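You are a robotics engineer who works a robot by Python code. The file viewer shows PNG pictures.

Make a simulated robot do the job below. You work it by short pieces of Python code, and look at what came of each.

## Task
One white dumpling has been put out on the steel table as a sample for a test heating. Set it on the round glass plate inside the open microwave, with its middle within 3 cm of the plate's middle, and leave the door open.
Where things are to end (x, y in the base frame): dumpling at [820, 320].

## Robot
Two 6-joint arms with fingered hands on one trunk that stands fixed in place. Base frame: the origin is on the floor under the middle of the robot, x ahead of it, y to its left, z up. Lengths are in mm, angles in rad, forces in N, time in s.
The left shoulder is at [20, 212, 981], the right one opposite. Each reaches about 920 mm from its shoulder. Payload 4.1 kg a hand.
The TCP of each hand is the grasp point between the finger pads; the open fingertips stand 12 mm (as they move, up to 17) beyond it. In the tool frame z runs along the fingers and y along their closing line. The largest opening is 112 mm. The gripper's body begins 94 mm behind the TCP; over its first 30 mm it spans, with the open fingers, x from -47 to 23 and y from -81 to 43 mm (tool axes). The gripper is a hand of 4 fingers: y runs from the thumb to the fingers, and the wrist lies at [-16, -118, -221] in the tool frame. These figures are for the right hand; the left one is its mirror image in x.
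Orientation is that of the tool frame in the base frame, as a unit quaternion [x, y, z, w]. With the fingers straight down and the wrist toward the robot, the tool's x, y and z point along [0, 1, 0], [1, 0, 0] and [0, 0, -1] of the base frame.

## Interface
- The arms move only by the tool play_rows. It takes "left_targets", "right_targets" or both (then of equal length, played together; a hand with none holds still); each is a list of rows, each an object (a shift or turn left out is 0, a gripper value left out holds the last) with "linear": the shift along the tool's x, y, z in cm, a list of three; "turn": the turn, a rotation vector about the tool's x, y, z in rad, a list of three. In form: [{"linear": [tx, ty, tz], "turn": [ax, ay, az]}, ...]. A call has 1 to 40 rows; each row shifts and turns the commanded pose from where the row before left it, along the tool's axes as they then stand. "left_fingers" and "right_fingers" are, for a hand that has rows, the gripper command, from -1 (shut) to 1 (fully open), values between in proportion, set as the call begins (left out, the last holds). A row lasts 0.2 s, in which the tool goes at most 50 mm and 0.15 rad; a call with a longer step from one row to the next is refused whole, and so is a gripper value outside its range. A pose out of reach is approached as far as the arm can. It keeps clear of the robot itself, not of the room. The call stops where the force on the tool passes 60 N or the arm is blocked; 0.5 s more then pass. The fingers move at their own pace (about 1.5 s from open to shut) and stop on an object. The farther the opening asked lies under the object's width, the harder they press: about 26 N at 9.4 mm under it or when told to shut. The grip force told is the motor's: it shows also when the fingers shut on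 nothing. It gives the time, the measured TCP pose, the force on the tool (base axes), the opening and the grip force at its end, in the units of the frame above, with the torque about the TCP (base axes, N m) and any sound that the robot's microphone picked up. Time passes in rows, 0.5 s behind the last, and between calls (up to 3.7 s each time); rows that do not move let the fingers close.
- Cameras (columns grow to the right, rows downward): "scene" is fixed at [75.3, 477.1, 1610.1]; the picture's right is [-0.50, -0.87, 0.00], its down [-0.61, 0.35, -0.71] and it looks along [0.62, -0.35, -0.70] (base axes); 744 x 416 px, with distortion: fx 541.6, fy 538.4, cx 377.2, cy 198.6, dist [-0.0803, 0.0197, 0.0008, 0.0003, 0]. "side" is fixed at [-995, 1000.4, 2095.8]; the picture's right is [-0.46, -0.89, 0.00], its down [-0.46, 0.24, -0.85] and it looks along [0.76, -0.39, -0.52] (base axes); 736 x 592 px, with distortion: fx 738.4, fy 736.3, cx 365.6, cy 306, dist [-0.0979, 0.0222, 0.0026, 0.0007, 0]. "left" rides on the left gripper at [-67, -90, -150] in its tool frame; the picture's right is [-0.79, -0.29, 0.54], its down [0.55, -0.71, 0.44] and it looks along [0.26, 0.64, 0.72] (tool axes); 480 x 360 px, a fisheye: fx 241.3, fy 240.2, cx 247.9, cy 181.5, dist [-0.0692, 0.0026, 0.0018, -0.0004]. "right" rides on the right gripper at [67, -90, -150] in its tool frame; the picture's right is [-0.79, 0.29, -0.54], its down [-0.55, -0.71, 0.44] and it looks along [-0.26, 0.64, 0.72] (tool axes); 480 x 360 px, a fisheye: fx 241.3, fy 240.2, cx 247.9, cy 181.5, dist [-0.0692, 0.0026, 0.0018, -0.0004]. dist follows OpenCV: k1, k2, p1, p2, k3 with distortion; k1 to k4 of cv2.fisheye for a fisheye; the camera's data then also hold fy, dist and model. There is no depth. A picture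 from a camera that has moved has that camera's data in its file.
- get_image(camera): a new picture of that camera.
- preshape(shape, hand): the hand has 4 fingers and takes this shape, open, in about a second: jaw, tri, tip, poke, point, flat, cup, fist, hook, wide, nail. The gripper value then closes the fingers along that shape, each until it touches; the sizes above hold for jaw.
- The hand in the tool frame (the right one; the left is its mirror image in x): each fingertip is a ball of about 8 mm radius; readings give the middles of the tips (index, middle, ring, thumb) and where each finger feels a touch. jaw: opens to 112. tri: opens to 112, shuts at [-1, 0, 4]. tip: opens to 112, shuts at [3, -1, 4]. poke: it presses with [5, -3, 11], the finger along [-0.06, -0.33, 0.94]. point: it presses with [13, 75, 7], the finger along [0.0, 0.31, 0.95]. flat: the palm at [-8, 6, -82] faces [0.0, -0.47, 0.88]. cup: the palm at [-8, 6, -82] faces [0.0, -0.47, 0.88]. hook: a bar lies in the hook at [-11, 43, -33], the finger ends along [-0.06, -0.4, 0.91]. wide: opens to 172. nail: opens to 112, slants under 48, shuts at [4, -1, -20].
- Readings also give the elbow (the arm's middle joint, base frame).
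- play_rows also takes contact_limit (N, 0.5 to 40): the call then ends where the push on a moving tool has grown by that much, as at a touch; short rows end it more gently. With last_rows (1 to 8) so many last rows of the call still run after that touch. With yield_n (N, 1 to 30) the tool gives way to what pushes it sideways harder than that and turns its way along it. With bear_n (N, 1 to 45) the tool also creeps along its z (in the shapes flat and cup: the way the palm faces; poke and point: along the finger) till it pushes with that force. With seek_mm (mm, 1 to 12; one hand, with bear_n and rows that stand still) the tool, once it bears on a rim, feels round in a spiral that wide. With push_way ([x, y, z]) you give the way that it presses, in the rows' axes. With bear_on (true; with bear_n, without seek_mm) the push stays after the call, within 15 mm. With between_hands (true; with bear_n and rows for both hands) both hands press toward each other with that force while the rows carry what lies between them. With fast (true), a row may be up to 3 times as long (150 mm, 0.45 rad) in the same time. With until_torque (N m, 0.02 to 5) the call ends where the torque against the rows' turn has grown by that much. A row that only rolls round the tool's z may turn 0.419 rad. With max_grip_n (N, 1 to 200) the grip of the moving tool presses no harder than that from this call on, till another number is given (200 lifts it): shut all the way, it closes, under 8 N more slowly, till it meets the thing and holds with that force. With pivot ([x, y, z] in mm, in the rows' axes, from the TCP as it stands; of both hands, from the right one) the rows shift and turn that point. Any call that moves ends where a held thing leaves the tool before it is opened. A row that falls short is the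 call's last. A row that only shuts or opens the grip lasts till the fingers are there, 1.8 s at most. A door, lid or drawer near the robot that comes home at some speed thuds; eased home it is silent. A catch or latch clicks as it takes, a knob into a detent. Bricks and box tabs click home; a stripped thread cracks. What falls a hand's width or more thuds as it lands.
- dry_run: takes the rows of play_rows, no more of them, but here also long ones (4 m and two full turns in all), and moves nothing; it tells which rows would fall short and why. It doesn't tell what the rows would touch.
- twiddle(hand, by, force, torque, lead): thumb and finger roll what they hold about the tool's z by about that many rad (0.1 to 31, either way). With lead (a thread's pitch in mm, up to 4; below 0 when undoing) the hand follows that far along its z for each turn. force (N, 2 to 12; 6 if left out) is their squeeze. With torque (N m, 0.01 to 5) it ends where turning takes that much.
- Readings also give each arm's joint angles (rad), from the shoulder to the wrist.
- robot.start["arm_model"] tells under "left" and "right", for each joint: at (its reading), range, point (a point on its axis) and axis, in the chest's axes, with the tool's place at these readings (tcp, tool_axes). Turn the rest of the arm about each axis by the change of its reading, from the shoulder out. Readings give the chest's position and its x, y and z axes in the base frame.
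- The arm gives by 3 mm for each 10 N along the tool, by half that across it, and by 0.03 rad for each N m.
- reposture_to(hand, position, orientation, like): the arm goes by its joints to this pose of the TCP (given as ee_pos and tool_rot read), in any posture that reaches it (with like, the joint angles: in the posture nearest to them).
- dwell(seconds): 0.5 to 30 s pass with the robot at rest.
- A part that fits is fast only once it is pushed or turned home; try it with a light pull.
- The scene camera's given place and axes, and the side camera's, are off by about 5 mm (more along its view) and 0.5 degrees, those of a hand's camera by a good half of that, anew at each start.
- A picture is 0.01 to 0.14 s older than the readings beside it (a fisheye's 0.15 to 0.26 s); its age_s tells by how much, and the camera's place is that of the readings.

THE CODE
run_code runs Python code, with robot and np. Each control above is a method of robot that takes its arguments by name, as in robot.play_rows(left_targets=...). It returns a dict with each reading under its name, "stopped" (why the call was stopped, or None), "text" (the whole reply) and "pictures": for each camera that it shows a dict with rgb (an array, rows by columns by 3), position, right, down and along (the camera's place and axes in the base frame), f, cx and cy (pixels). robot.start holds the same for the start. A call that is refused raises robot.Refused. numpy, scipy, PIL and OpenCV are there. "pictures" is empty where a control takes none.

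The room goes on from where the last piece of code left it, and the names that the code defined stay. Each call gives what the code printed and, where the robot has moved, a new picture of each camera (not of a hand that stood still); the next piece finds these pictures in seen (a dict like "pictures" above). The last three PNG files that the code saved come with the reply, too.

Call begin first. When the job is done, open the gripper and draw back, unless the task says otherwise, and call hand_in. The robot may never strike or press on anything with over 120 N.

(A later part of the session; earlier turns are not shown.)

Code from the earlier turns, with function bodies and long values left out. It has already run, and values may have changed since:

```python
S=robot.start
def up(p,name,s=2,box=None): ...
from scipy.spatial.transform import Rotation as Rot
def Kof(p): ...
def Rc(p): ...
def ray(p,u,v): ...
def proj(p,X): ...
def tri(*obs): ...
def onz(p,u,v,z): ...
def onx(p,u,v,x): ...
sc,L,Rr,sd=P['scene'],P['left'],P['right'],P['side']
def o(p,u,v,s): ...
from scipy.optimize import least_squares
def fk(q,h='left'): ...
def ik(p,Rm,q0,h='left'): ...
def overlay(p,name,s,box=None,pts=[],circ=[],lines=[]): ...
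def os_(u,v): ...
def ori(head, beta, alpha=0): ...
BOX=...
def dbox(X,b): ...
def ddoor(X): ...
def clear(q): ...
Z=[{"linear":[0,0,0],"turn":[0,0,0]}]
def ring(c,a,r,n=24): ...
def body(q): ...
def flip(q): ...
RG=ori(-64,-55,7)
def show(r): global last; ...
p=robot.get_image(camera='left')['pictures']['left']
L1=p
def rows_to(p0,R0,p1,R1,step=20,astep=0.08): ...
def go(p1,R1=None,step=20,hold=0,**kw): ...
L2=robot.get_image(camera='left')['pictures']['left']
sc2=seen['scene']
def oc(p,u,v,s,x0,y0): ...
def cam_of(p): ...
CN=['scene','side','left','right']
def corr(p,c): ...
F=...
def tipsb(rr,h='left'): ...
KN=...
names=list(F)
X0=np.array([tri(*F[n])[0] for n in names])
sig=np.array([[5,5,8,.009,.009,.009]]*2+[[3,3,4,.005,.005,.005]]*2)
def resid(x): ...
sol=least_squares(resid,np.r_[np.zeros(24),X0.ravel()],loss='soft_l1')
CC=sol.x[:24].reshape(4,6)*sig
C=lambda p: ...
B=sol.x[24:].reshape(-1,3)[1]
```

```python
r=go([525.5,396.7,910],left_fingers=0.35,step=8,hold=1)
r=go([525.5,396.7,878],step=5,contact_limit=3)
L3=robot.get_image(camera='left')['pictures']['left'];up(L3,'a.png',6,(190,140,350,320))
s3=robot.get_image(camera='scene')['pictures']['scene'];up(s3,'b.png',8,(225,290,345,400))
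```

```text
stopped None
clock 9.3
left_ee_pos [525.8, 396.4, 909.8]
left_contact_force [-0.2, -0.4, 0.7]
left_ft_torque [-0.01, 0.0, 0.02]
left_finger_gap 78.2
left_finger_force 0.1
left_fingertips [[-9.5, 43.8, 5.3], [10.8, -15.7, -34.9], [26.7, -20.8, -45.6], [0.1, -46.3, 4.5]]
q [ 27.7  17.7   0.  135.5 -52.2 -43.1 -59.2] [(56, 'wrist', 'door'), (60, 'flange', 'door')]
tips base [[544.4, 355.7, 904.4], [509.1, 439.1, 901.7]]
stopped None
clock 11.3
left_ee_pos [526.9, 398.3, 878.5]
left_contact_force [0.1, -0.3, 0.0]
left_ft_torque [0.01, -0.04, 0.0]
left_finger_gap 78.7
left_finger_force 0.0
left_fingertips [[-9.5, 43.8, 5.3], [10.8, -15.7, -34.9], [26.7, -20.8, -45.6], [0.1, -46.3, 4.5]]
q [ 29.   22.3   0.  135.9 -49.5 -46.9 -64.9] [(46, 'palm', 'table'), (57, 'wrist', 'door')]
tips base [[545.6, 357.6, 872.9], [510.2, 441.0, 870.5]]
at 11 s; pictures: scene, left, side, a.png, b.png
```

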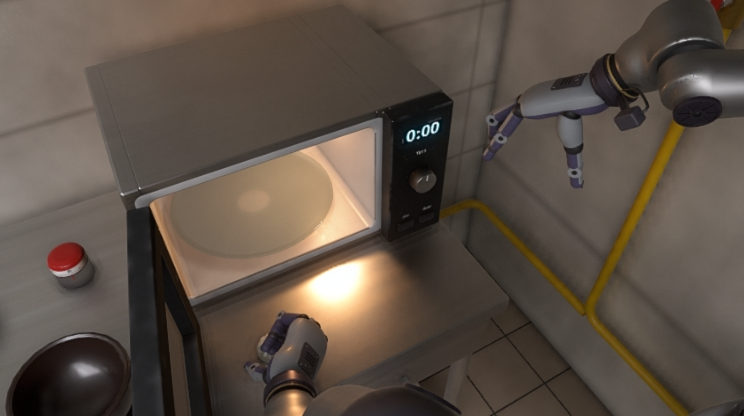

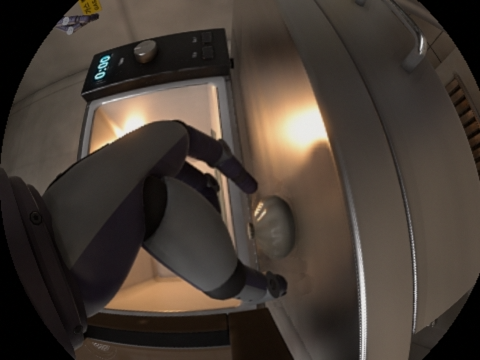

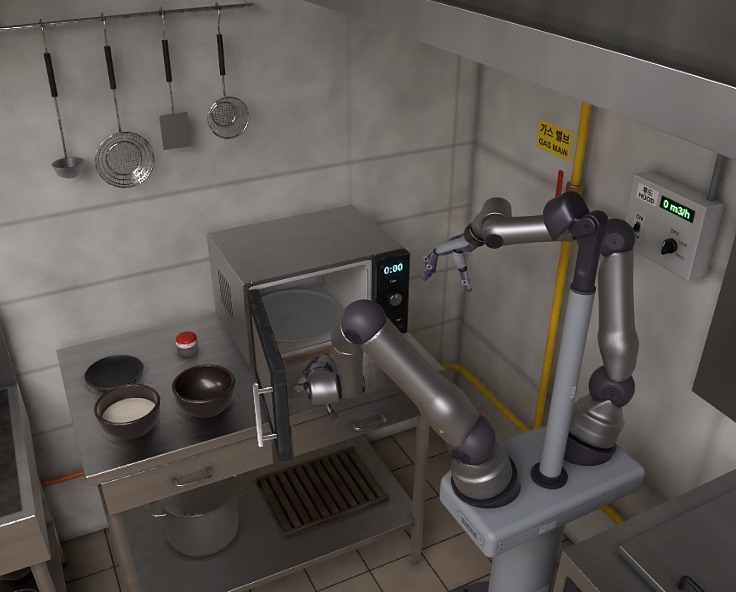

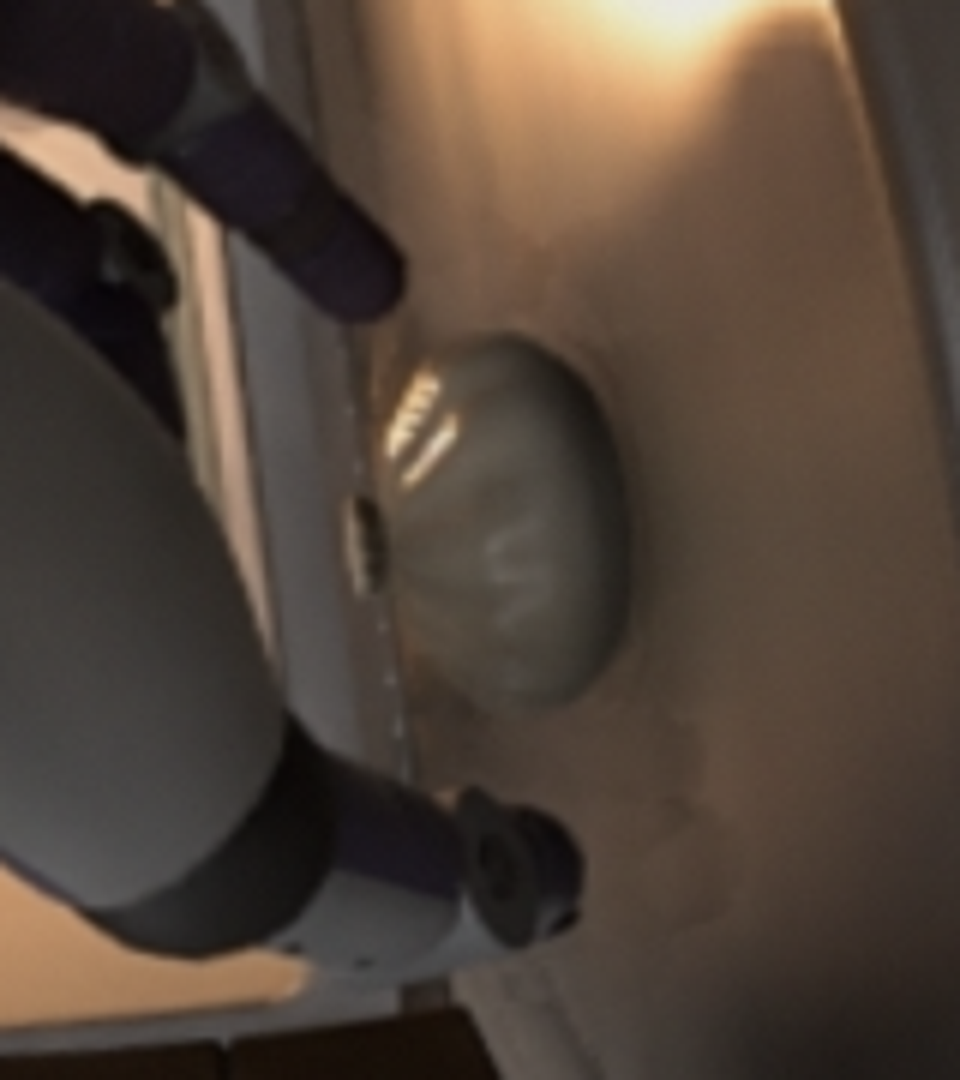

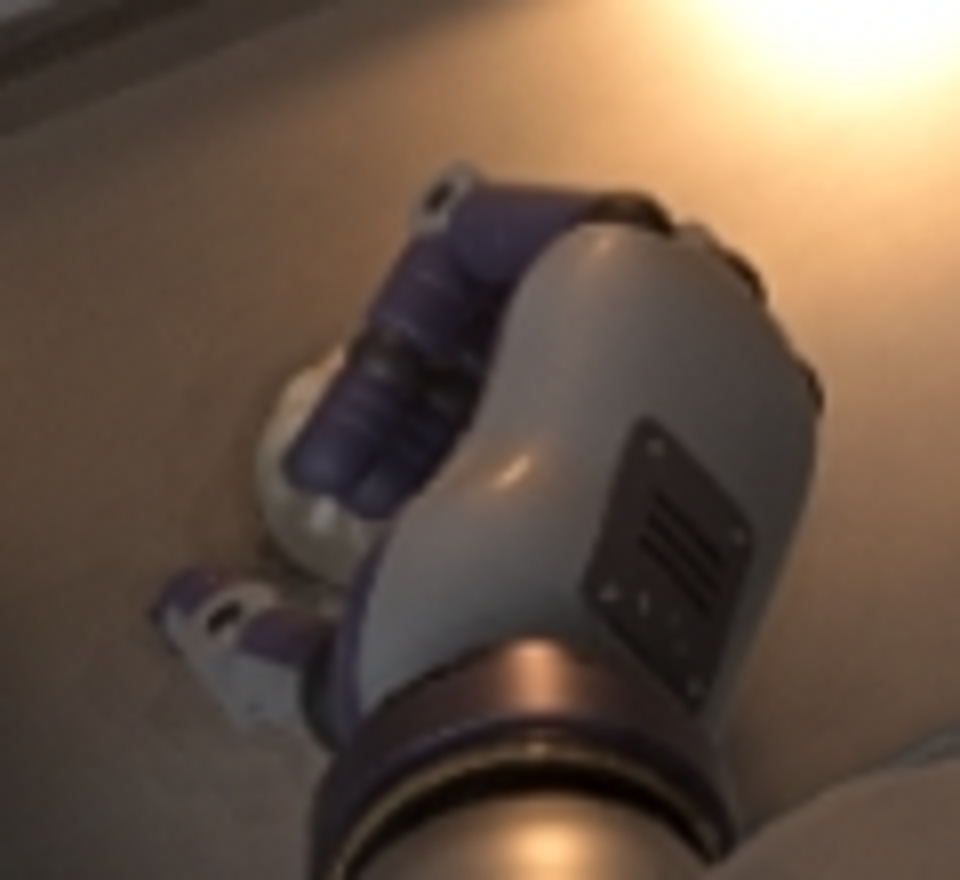

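```python
d1=ray(*oc(C(L3),495,333,6,190,140))[1];d2=ray(*oc(C(L3),540,710,6,190,140))[1]
m=(d1+d2)/np.linalg.norm(d1+d2);print('by size',C(L3)['position']+m*50/np.linalg.norm(d1-d2))
print('knot',tri(oc(C(L3),358,547,6,190,140),oc(C(L1),207,490,10,350,190),oc(C(L2),240,470,10,265,195),o(C(sc),547,680,2)))
r=go([525.5,396.9,860],step=2,contact_limit=2)
print(r['text'])
```

```text
by size [527.8 397.  861.3]
knot (array([525.5, 396.7, 882.1]), array([0.8, 0.5, 1.2, 1.4]))
stopped stopped in row 9 (left hand): the force on the tool changed by as much as was asked; the commanded pose now lies on the row's line, as far along as the tool got
clock 13.7
left_ee_pos [524.2, 397.3, 866.8]
left_contact_force [0.9, 1.0, 1.4]
left_ft_torque [0.06, 0.02, -0.05]
left_finger_gap 74.7
left_finger_force 0.1
left_fingertips [[-9.5, 43.8, 5.3], [10.8, -15.7, -34.9], [26.7, -20.8, -45.6], [0.7, -47.5, 2.5]]
q [ 29.5  24.1   0.  136.2 -48.9 -48.2 -66.4] [(33, 'palm', 'table'), (58, 'wrist', 'door')]
tips base [[542.8, 356.6, 861.3], [505.8, 440.7, 860.3]]
left_touch: [-, -, -, [-2.8, -52.5, 11.8]]
clock: 13.7
left_ee_pos: [524.2, 397.3, 866.8]
left_tool_rot: [0.857, 0.226, 0.46, -0.052]
left_contact_force: [0.9, 1.0, 1.4]
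left_ft_torque: [0.06, 0.02, -0.05]
left_finger_gap: 74.7
left_finger_force: 0.1
left_shape: tip
left_fingertips: [[-9.5, 43.8, 5.3], [10.8, -15.7, -34.9], [26.7, -20.8, -45.6], [0.7, -47.5, 2.5]]
left_touch: [-, -, -, [-2.8, -52.5, 11.8]]
left_joint angles: [0.515, 0.421, 0.0, 2.377, -0.853, -0.841, -1.159]
left_elbow: [180.5, 407.4, 1253.8]
right_ee_pos: [464.5, -0.2, 1113.3]
right_tool_rot: [0.515, 0.857, 0.0, 0.001]
right_contact_force: [0.0, 0.5, -0.3]
right_ft_torque: [0.01, -0.03, 0.01]
right_finger_gap: 111.7
right_finger_force: 0.1
right_shape: jaw
right_fingertips: [[12.1, 62.9, 4.5], [-10.7, 63.7, 4.7], [-34.1, 63.6, -0.1], [0.3, -63.8, 2.0]]
right_joint angles: [-0.756, 0.3, 0.0, 1.728, -0.56, 0.775, 0.506]
right_elbow: [125.3, -236.1, 1339.2]
left joints allow a turn about the tool's z of: [0.873, -4.712]
chest position: [0.3, -0.8, 981.2]
chest axes: [[1.0, 0.0, 0.0], [0.0, 1.0, 0.0], [0.0, 0.0, 1.0]]
stopped in row 9 (left hand): the force on the tool changed by as much as was asked; the commanded pose now lies on the row's line, as far along as the tool got
at 14 s; pictures: scene, left, side
```

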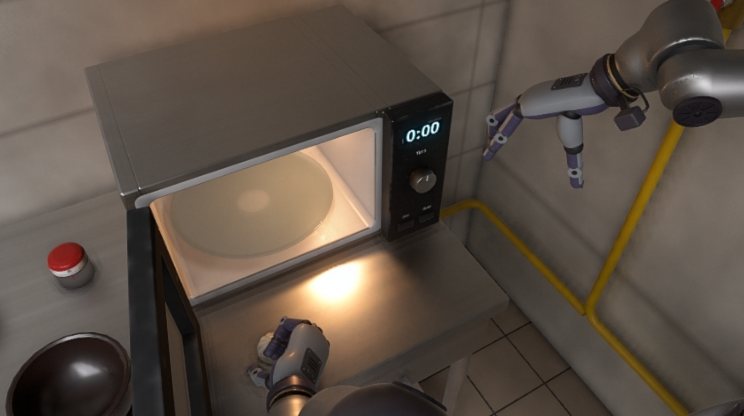

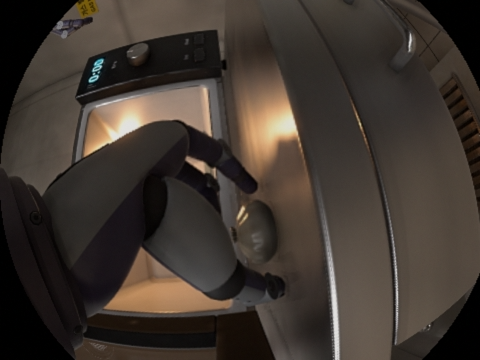

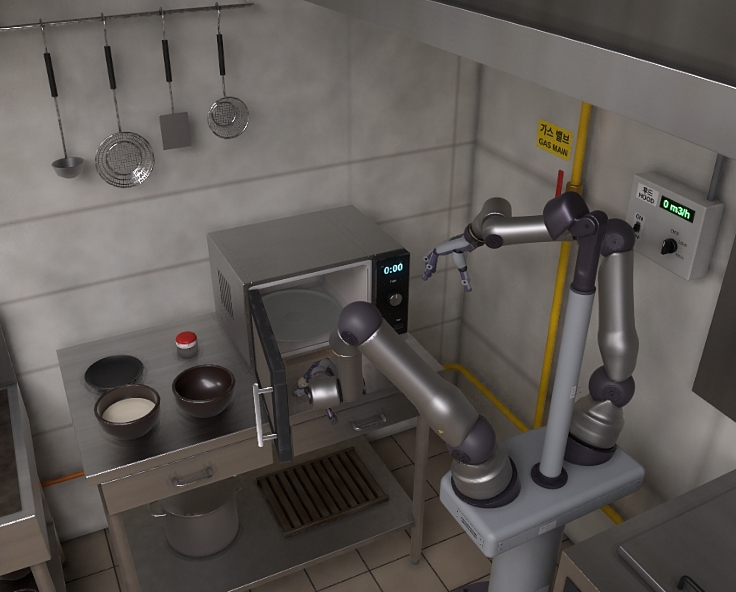

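```python
r=go([525.5,396.7,868.5],step=2,hold=1)
r=robot.play_rows(left_targets=Z,left_fingers=-1,max_grip_n=4);show(r)
r=robot.play_rows(left_targets=Z*3);show(r)
L4=robot.get_image(camera='left')['pictures']['left'];up(L4,'a.png',6,(190,140,350,320))
s3=robot.get_image(camera='scene')['pictures']['scene'];up(s3,'b.png',8,(225,290,345,400))
```

```text
stopped None
clock 14.4
left_ee_pos [525.7, 396.0, 867.5]
left_contact_force [-0.3, 0.4, 1.0]
left_ft_torque [0.01, 0.02, 0.01]
left_finger_gap 77.1
left_finger_force 0.2
left_fingertips [[-9.5, 43.8, 5.3], [10.8, -15.7, -34.9], [26.7, -20.8, -45.6], [-1.2, -47.1, 2.5]]
q [ 29.4  23.9   0.  136.3 -48.9 -48.5 -66.2] [(35, 'palm', 'table'), (58, 'wrist', 'door')]
tips base [[544.4, 355.3, 862.3], [506.5, 438.3, 859.1]]
left_touch: [-, -, -, [-5.0, -51.7, 13.5]]
stopped None
clock 16.7
left_ee_pos [525.8, 396.0, 867.3]
left_contact_force [-0.9, 0.0, 1.2]
left_ft_torque [-0.01, -0.03, -0.04]
left_finger_gap 33.7
left_finger_force 4.2
left_fingertips [[-8.2, 22.0, 4.5], [11.1, -19.0, -43.4], [27.0, -22.9, -52.7], [0.2, -31.9, 2.9]]
q [ 29.5  24.    0.  136.2 -49.  -48.6 -66.1] [(35, 'palm', 'table'), (58, 'wrist', 'door')]
tips base [[534.9, 374.8, 860.9], [514.4, 425.4, 861.7]]
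left_touch: [[-7.8, 16.1, 5.6], -, -, [-0.7, -26.1, 5.3]]
stopped None
clock 17.5
left_ee_pos [525.8, 396.1, 867.3]
left_contact_force [-0.7, -0.1, 1.2]
left_ft_torque [0.02, 0.01, -0.04]
left_finger_gap 32.9
left_finger_force 4.7
left_fingertips [[-7.9, 20.9, 4.8], [10.9, -19.7, -47.3], [28.3, -23.2, -58.1], [0.1, -31.5, 2.1]]
q [ 29.5  24.    0.  136.2 -49.  -48.6 -66.1] [(35, 'palm', 'table'), (58, 'wrist', 'door')]
tips base [[534.8, 376.1, 860.9], [513.9, 424.9, 862.1]]
left_touch: [[-8.0, 15.1, 6.2], -, -, [-0.5, -25.2, 5.0]]
at 18 s; pictures: scene, left, side, a.png, b.png
```

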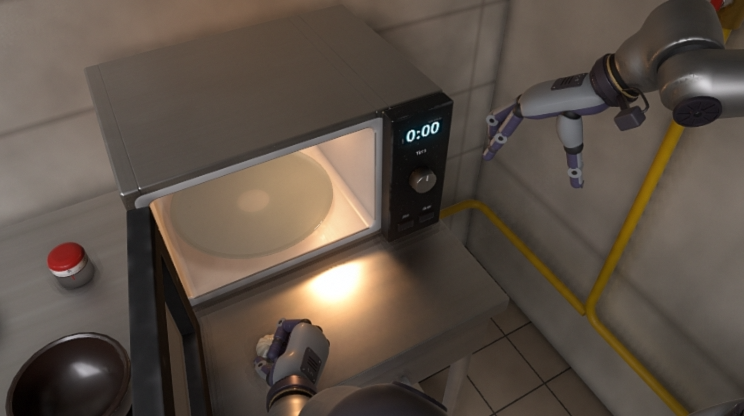

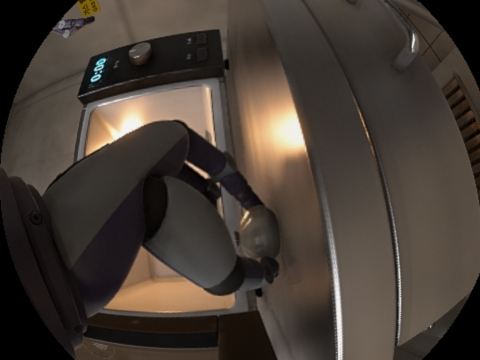

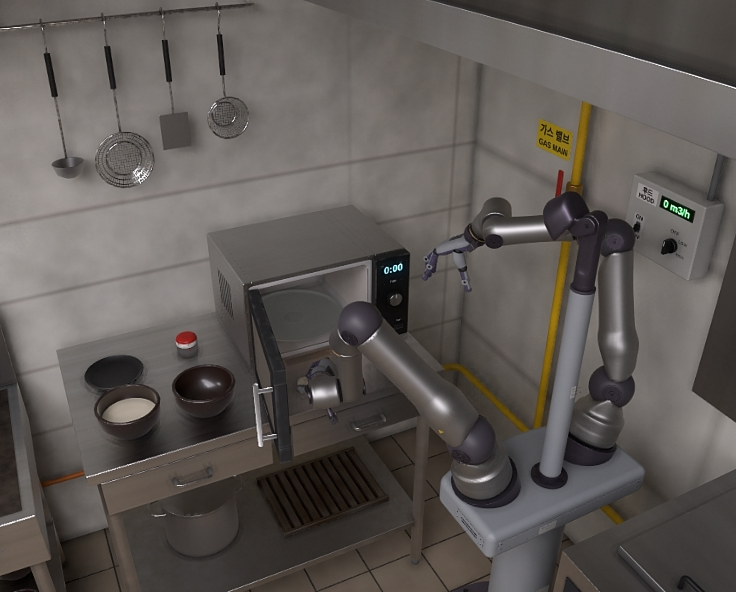

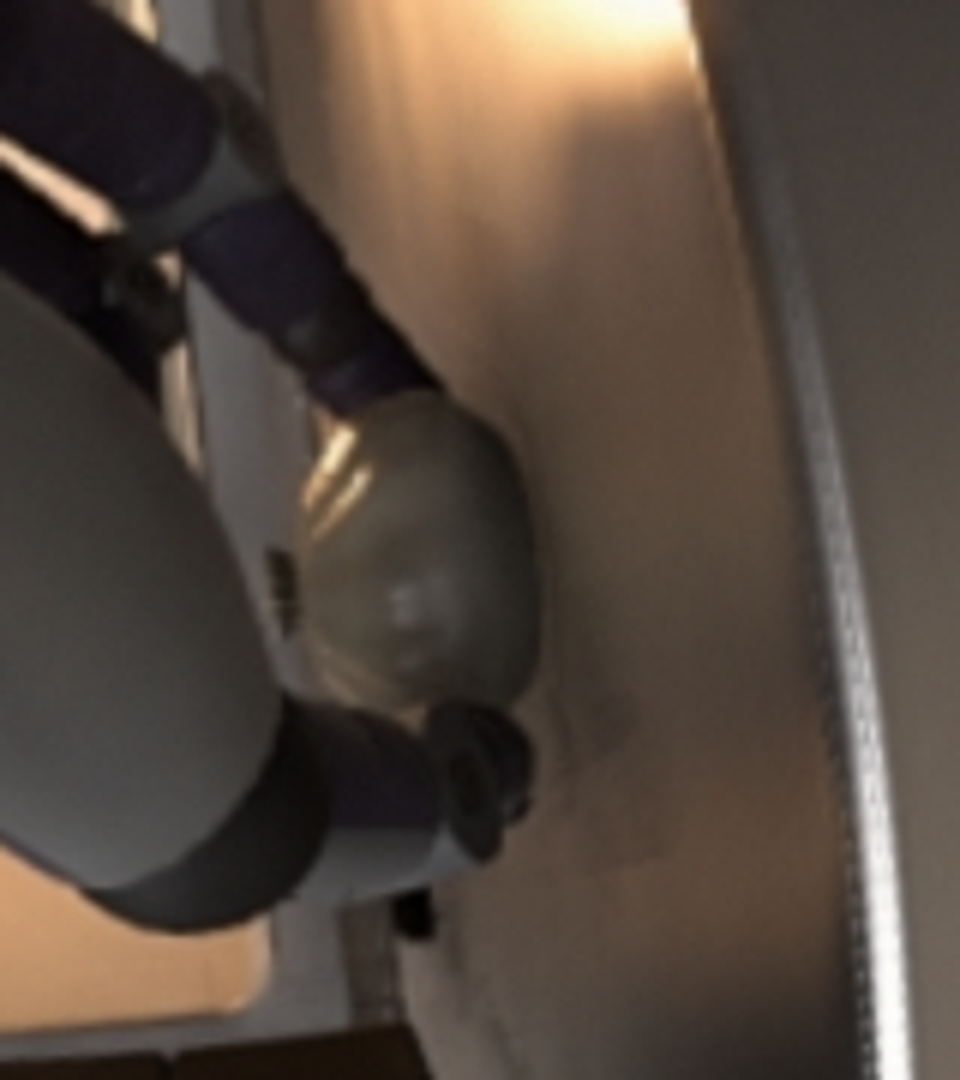

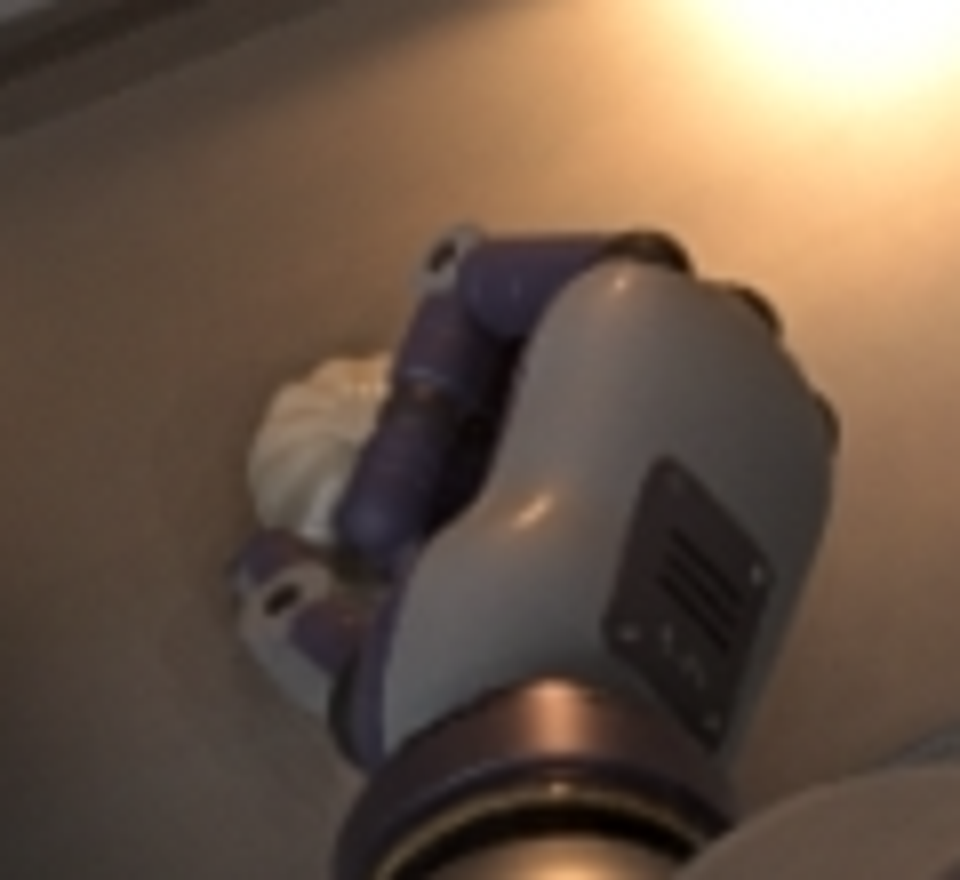

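```python
r=robot.play_rows(left_targets=Z*3,max_grip_n=2.5);show(r)
r=go([525.5,396.7,888],step=4,hold=2)
L4=robot.get_image(camera='left')['pictures']['left'];up(L4,'a.png',6,(190,140,350,320))
```

```text
stopped None
clock 18.4
left_ee_pos [525.8, 396.1, 867.1]
left_contact_force [-0.5, -1.1, -0.7]
left_ft_torque [0.01, 0.01, 0.0]
left_finger_gap 34.9
left_finger_force 2.5
left_fingertips [[-8.1, 20.8, 4.0], [10.1, -18.7, -44.7], [26.7, -22.8, -55.1], [0.1, -31.5, 2.1]]
q [ 29.5  24.    0.  136.2 -49.  -48.6 -66.1] [(35, 'palm', 'table'), (58, 'wrist', 'door')]
tips base [[534.1, 375.9, 860.9], [513.8, 424.8, 861.9]]
left_touch: [[-8.3, 14.3, 5.2], -, -, [-1.1, -24.1, 6.5]]
stopped None
clock 20.1
left_ee_pos [526.2, 395.3, 888.8]
left_contact_force [-0.7, 0.2, -0.5]
left_ft_torque [0.02, 0.01, -0.02]
left_finger_gap 35.1
left_finger_force 2.2
left_fingertips [[-8.1, 20.8, 4.0], [11.1, -18.4, -43.7], [27.3, -23.4, -54.7], [0.1, -31.5, 2.1]]
q [ 28.5  20.8   0.  135.9 -50.3 -45.5 -62.9] [(56, 'palm', 'table'), (58, 'wrist', 'door')]
tips base [[534.5, 375.2, 882.4], [514.1, 424.0, 883.9]]
left_touch: [[-7.3, 14.5, 4.9], -, -, [-0.9, -23.9, 6.4]]
at 20 s; pictures: scene, left, side, a.png
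```

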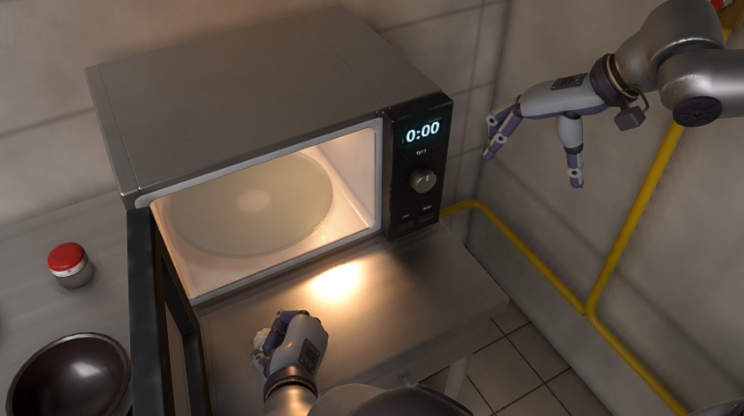

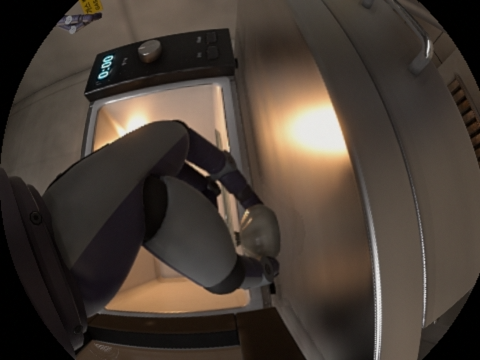

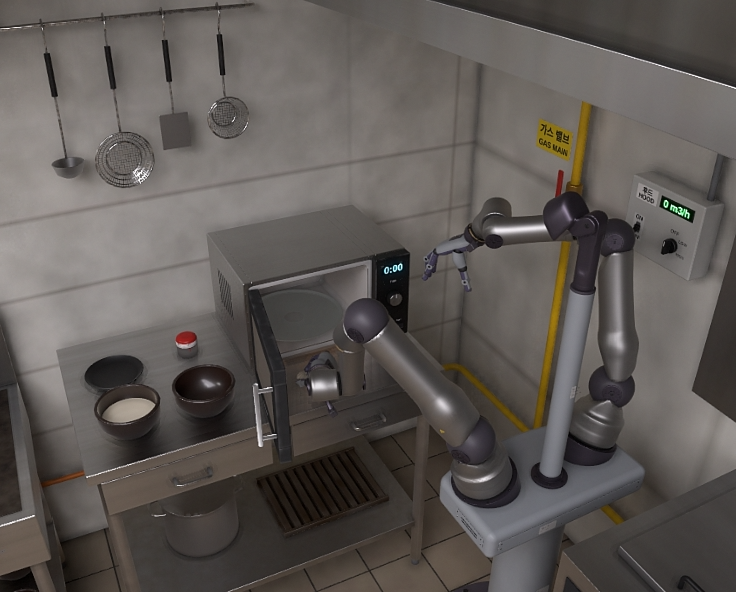

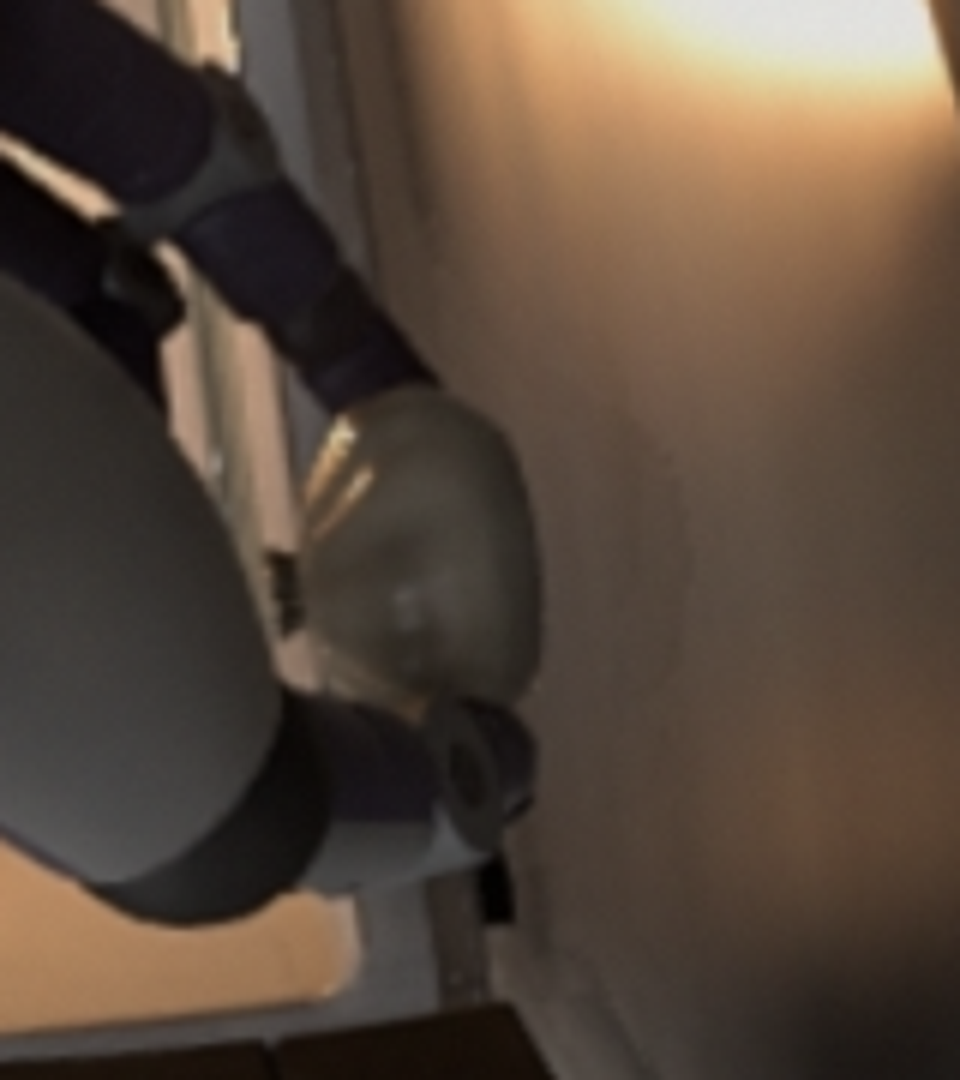

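```python
BOX['top']=((648,30,1108),(1000,515,1150));BOX['floor']=((648,30,850),(1000,515,892))
r=go([535,385,945],step=10)
r=go([640,317,945],step=14,hold=2)
L5=robot.get_image(camera='left')['pictures']['left'];up(L5,'a.png',3)
```

```text
stopped None
clock 21.9
left_ee_pos [534.8, 385.4, 945.0]
left_contact_force [-0.7, -0.3, -0.4]
left_ft_torque [0.02, -0.02, 0.03]
left_finger_gap 35.1
left_finger_force 2.7
left_fingertips [[-8.1, 20.8, 4.0], [11.1, -18.4, -43.7], [27.3, -23.4, -54.7], [0.1, -31.5, 2.1]]
q [ 24.4  14.1   0.  134.3 -53.1 -39.3 -54.6] [(62, 'wrist', 'door'), (68, 'flange', 'door')]
tips base [[543.0, 365.2, 938.8], [523.0, 414.2, 939.9]]
left_touch: [[-8.4, 16.1, 5.5], -, -, [-0.9, -23.5, 6.2]]
stopped None
clock 24.2
left_ee_pos [640.8, 317.1, 944.1]
left_contact_force [0.9, -1.1, -0.6]
left_ft_torque [0.0, 0.0, -0.01]
left_finger_gap 31.4
left_finger_force 2.2
left_fingertips [[-7.5, 20.7, 5.0], [11.1, -18.4, -43.7], [27.3, -23.4, -54.7], [-0.1, -30.3, 3.9]]
q [  7.9  25.8   0.  117.9 -32.8 -29.3 -62.2] [(79, 'palm', 'top'), (81, 'palm', 'floor')]
tips base [[650.2, 297.6, 937.6], [630.4, 345.2, 938.2]]
left_touch: [[-7.9, 16.1, 6.2], -, -, [-1.3, -23.4, 6.4]]
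at 24 s; pictures: scene, left, side, a.png
```

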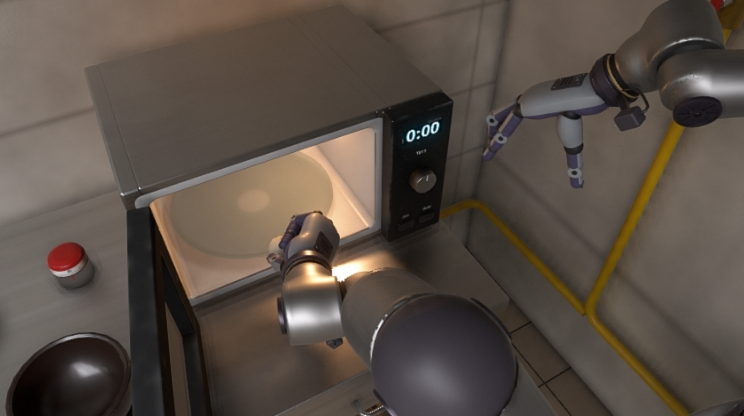

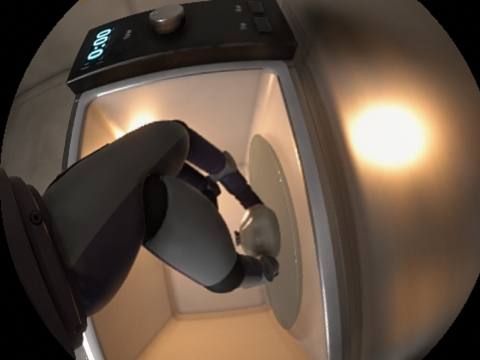

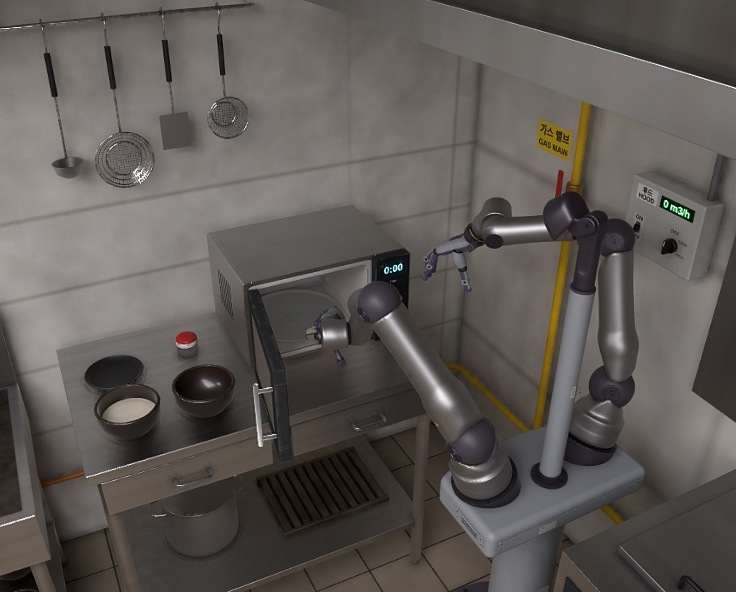

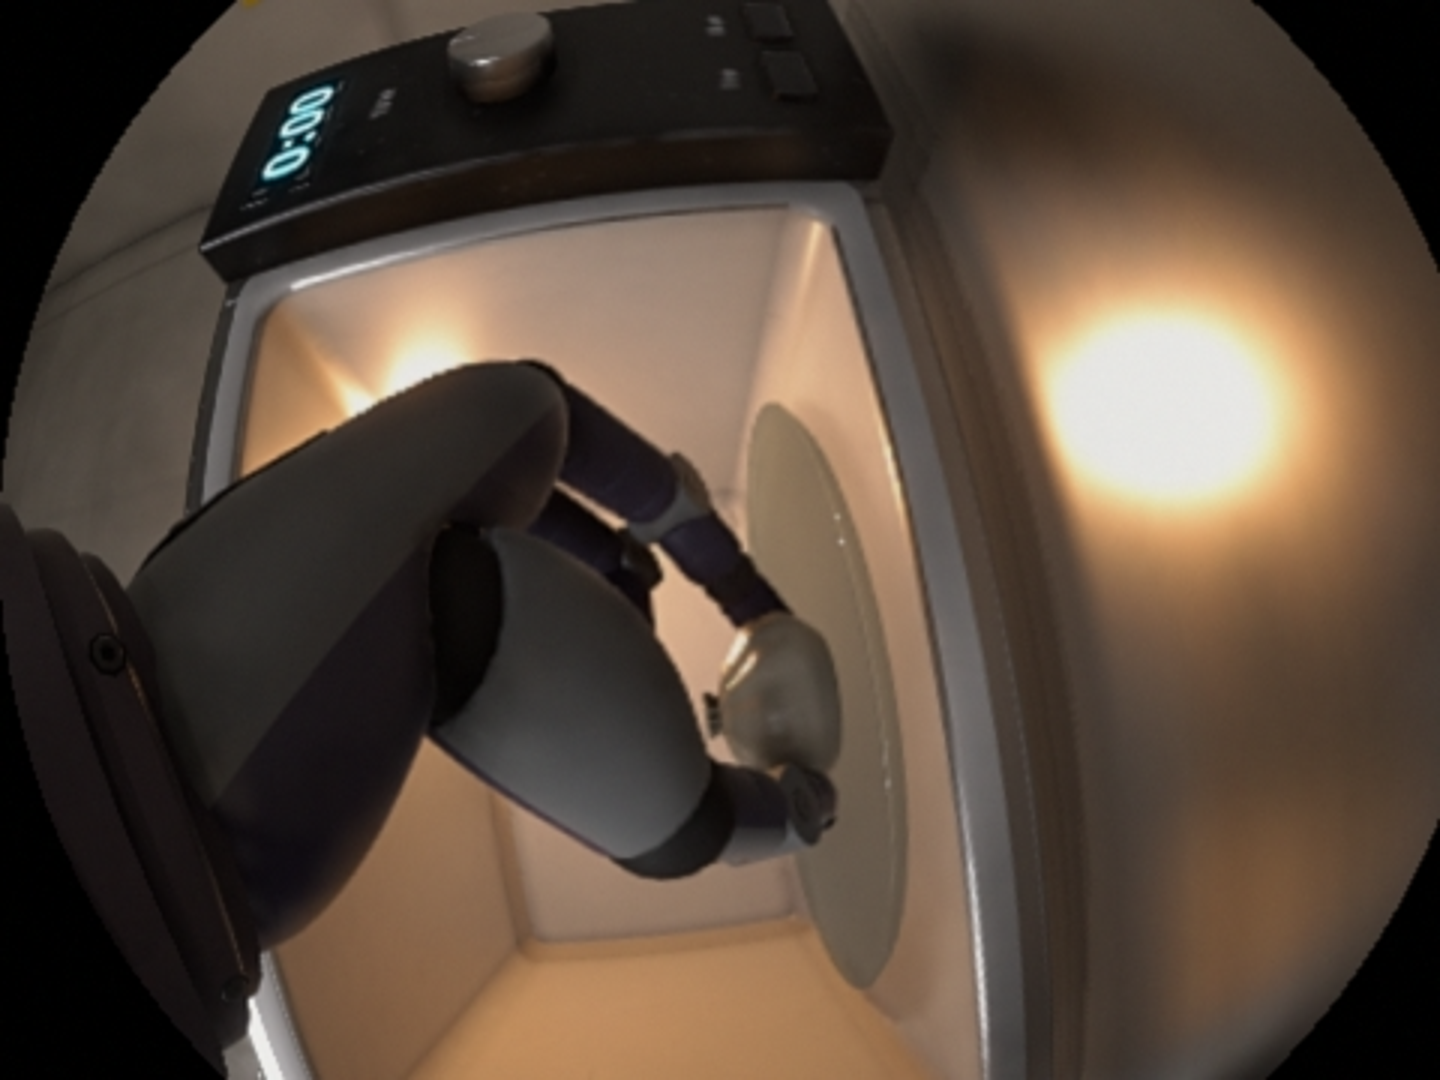

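```python
E=[o(C(L5),*z,3) for z in [(772,402),(749,480),(822,455),(870,590),(903,750),(904,880),(865,990),(812,900)]]+\
  [o(C(L1),*z,3) for z in [(808,412),(782,500),(868,490),(900,620),(905,740),(870,842),(798,700)]]+\
  [o(C(L),*z,3) for z in [(892,150),(950,207),(1040,217),(1150,192),(1215,120),(1170,60),(1080,44),(960,76)]]+\
  [o(C(sc),*z,2) for z in [(341,430),(390,495),(480,517),(580,492),(650,435),(667,380),(635,322)]]
def f(x): return [np.linalg.norm(onz(*e,x[2])[:2]-x[:2])-x[3] for e in E]
s=least_squares(f,[820,318,900,140],loss='soft_l1',f_scale=3);print(s.x,np.round(s.fun))
print('top edge',onx(*o(C(L5),243,450,3),650),'floor edge',onx(*o(C(L5),940,650,3),650))
q=np.array(last['left_joint angles'])
for X in [[700,315,938],[760,314,934],[790,314,930],[820,314,927],[820,314,917]]:
    q,e=ik(np.array(X,float),RG,q);print(X,round(e),np.degrees(q),clear(q)[:3])
```

```text
[818.7 315.4 902.3 151.7] [-1.  9. -3.  0.  5. -0.  0.  1.  0. -5. 11. 14.  8. -4. 10.  1. -4. -1.
 -0. -0.  3. -1. -4. -0. -1. -0. -2. -2. -1. -1.]
top edge [ 650.   220.1 1107. ] floor edge [650.  313.8 890.6]
[700, 315, 938] 0 [  7.7  33.5   0.  105.4 -38.5 -25.3 -55.5] [(64, 'palm', 'floor'), (69, 'palm', 'top'), (72, 'flange', 'top')]
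[760, 314, 934] 0 [  7.6  41.6   0.   91.2 -48.2 -20.9 -45. ] [(48, 'flange', 'top'), (60, 'palm', 'floor'), (61, 'wrist', 'top')]
[790, 314, 930] 0 [  8.1  46.3   0.   83.3 -56.2 -19.1 -36.8] [(36, 'wrist', 'top'), (40, 'flange', 'top'), (56, 'palm', 'floor')]
[820, 314, 927] 0 [  8.9  51.4   0.   74.1 -68.3 -17.8 -24.5] [(17, 'wrist', 'top'), (31, 'flange', 'top'), (40, 'cam', 'floor')]
[820, 314, 917] 0 [  9.   52.2   0.   74.3 -65.9 -18.2 -27.2] [(25, 'wrist', 'top'), (31, 'cam', 'floor'), (40, 'flange', 'top')]
at 24 s; pictures: none, as the robot has not moved
```

```python
r=go([710,315,938],step=10,contact_limit=4)
if not r['stopped']: r=go([785,314,930],step=8,contact_limit=4)
L6=robot.get_image(camera='left')['pictures']['left'];up(L6,'a.png',3)
up(robot.get_image(camera='side')['pictures']['side'],'b.png',5,(230,230,450,420))
up(robot.get_image(camera='right')['pictures']['right'],'c.png',4,(60,0,320,200))
```

```text
stopped None
clock 27.4
left_ee_pos [709.1, 316.5, 936.6]
left_contact_force [0.0, 0.1, -1.1]
left_ft_torque [-0.01, 0.01, -0.02]
left_finger_gap 30.9
left_finger_force 2.7
left_fingertips [[-7.5, 20.7, 5.0], [11.1, -18.4, -43.7], [27.3, -23.4, -54.7], [-0.1, -30.3, 3.9]]
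q [  7.8  34.7   0.  103.3 -40.5 -24.6 -53.8] [(63, 'palm', 'floor'), (67, 'flange', 'top')]
tips base [[718.3, 296.9, 930.1], [698.9, 344.7, 930.7]]
left_touch: [[-8.2, 15.6, 6.7], -, -, [-0.6, -24.0, 5.6]]
stopped None
clock 30.8
left_ee_pos [784.4, 313.2, 930.0]
left_contact_force [-0.2, -0.1, -0.4]
left_ft_torque [-0.01, -0.01, -0.01]
left_finger_gap 30.9
left_finger_force 2.7
left_fingertips [[-7.5, 20.7, 5.0], [11.1, -18.4, -43.7], [27.3, -23.4, -54.7], [-0.1, -30.3, 3.9]]
q [  7.7  45.4   0.   84.8 -54.4 -19.  -38.3] [(39, 'wrist', 'top'), (40, 'flange', 'top')]
tips base [[793.6, 293.6, 923.5], [774.2, 341.4, 924.1]]
left_touch: [[-7.8, 15.7, 6.1], -, -, [-1.0, -24.2, 7.0]]
at 31 s; pictures: scene, left, side, a.png, b.png, c.png
```

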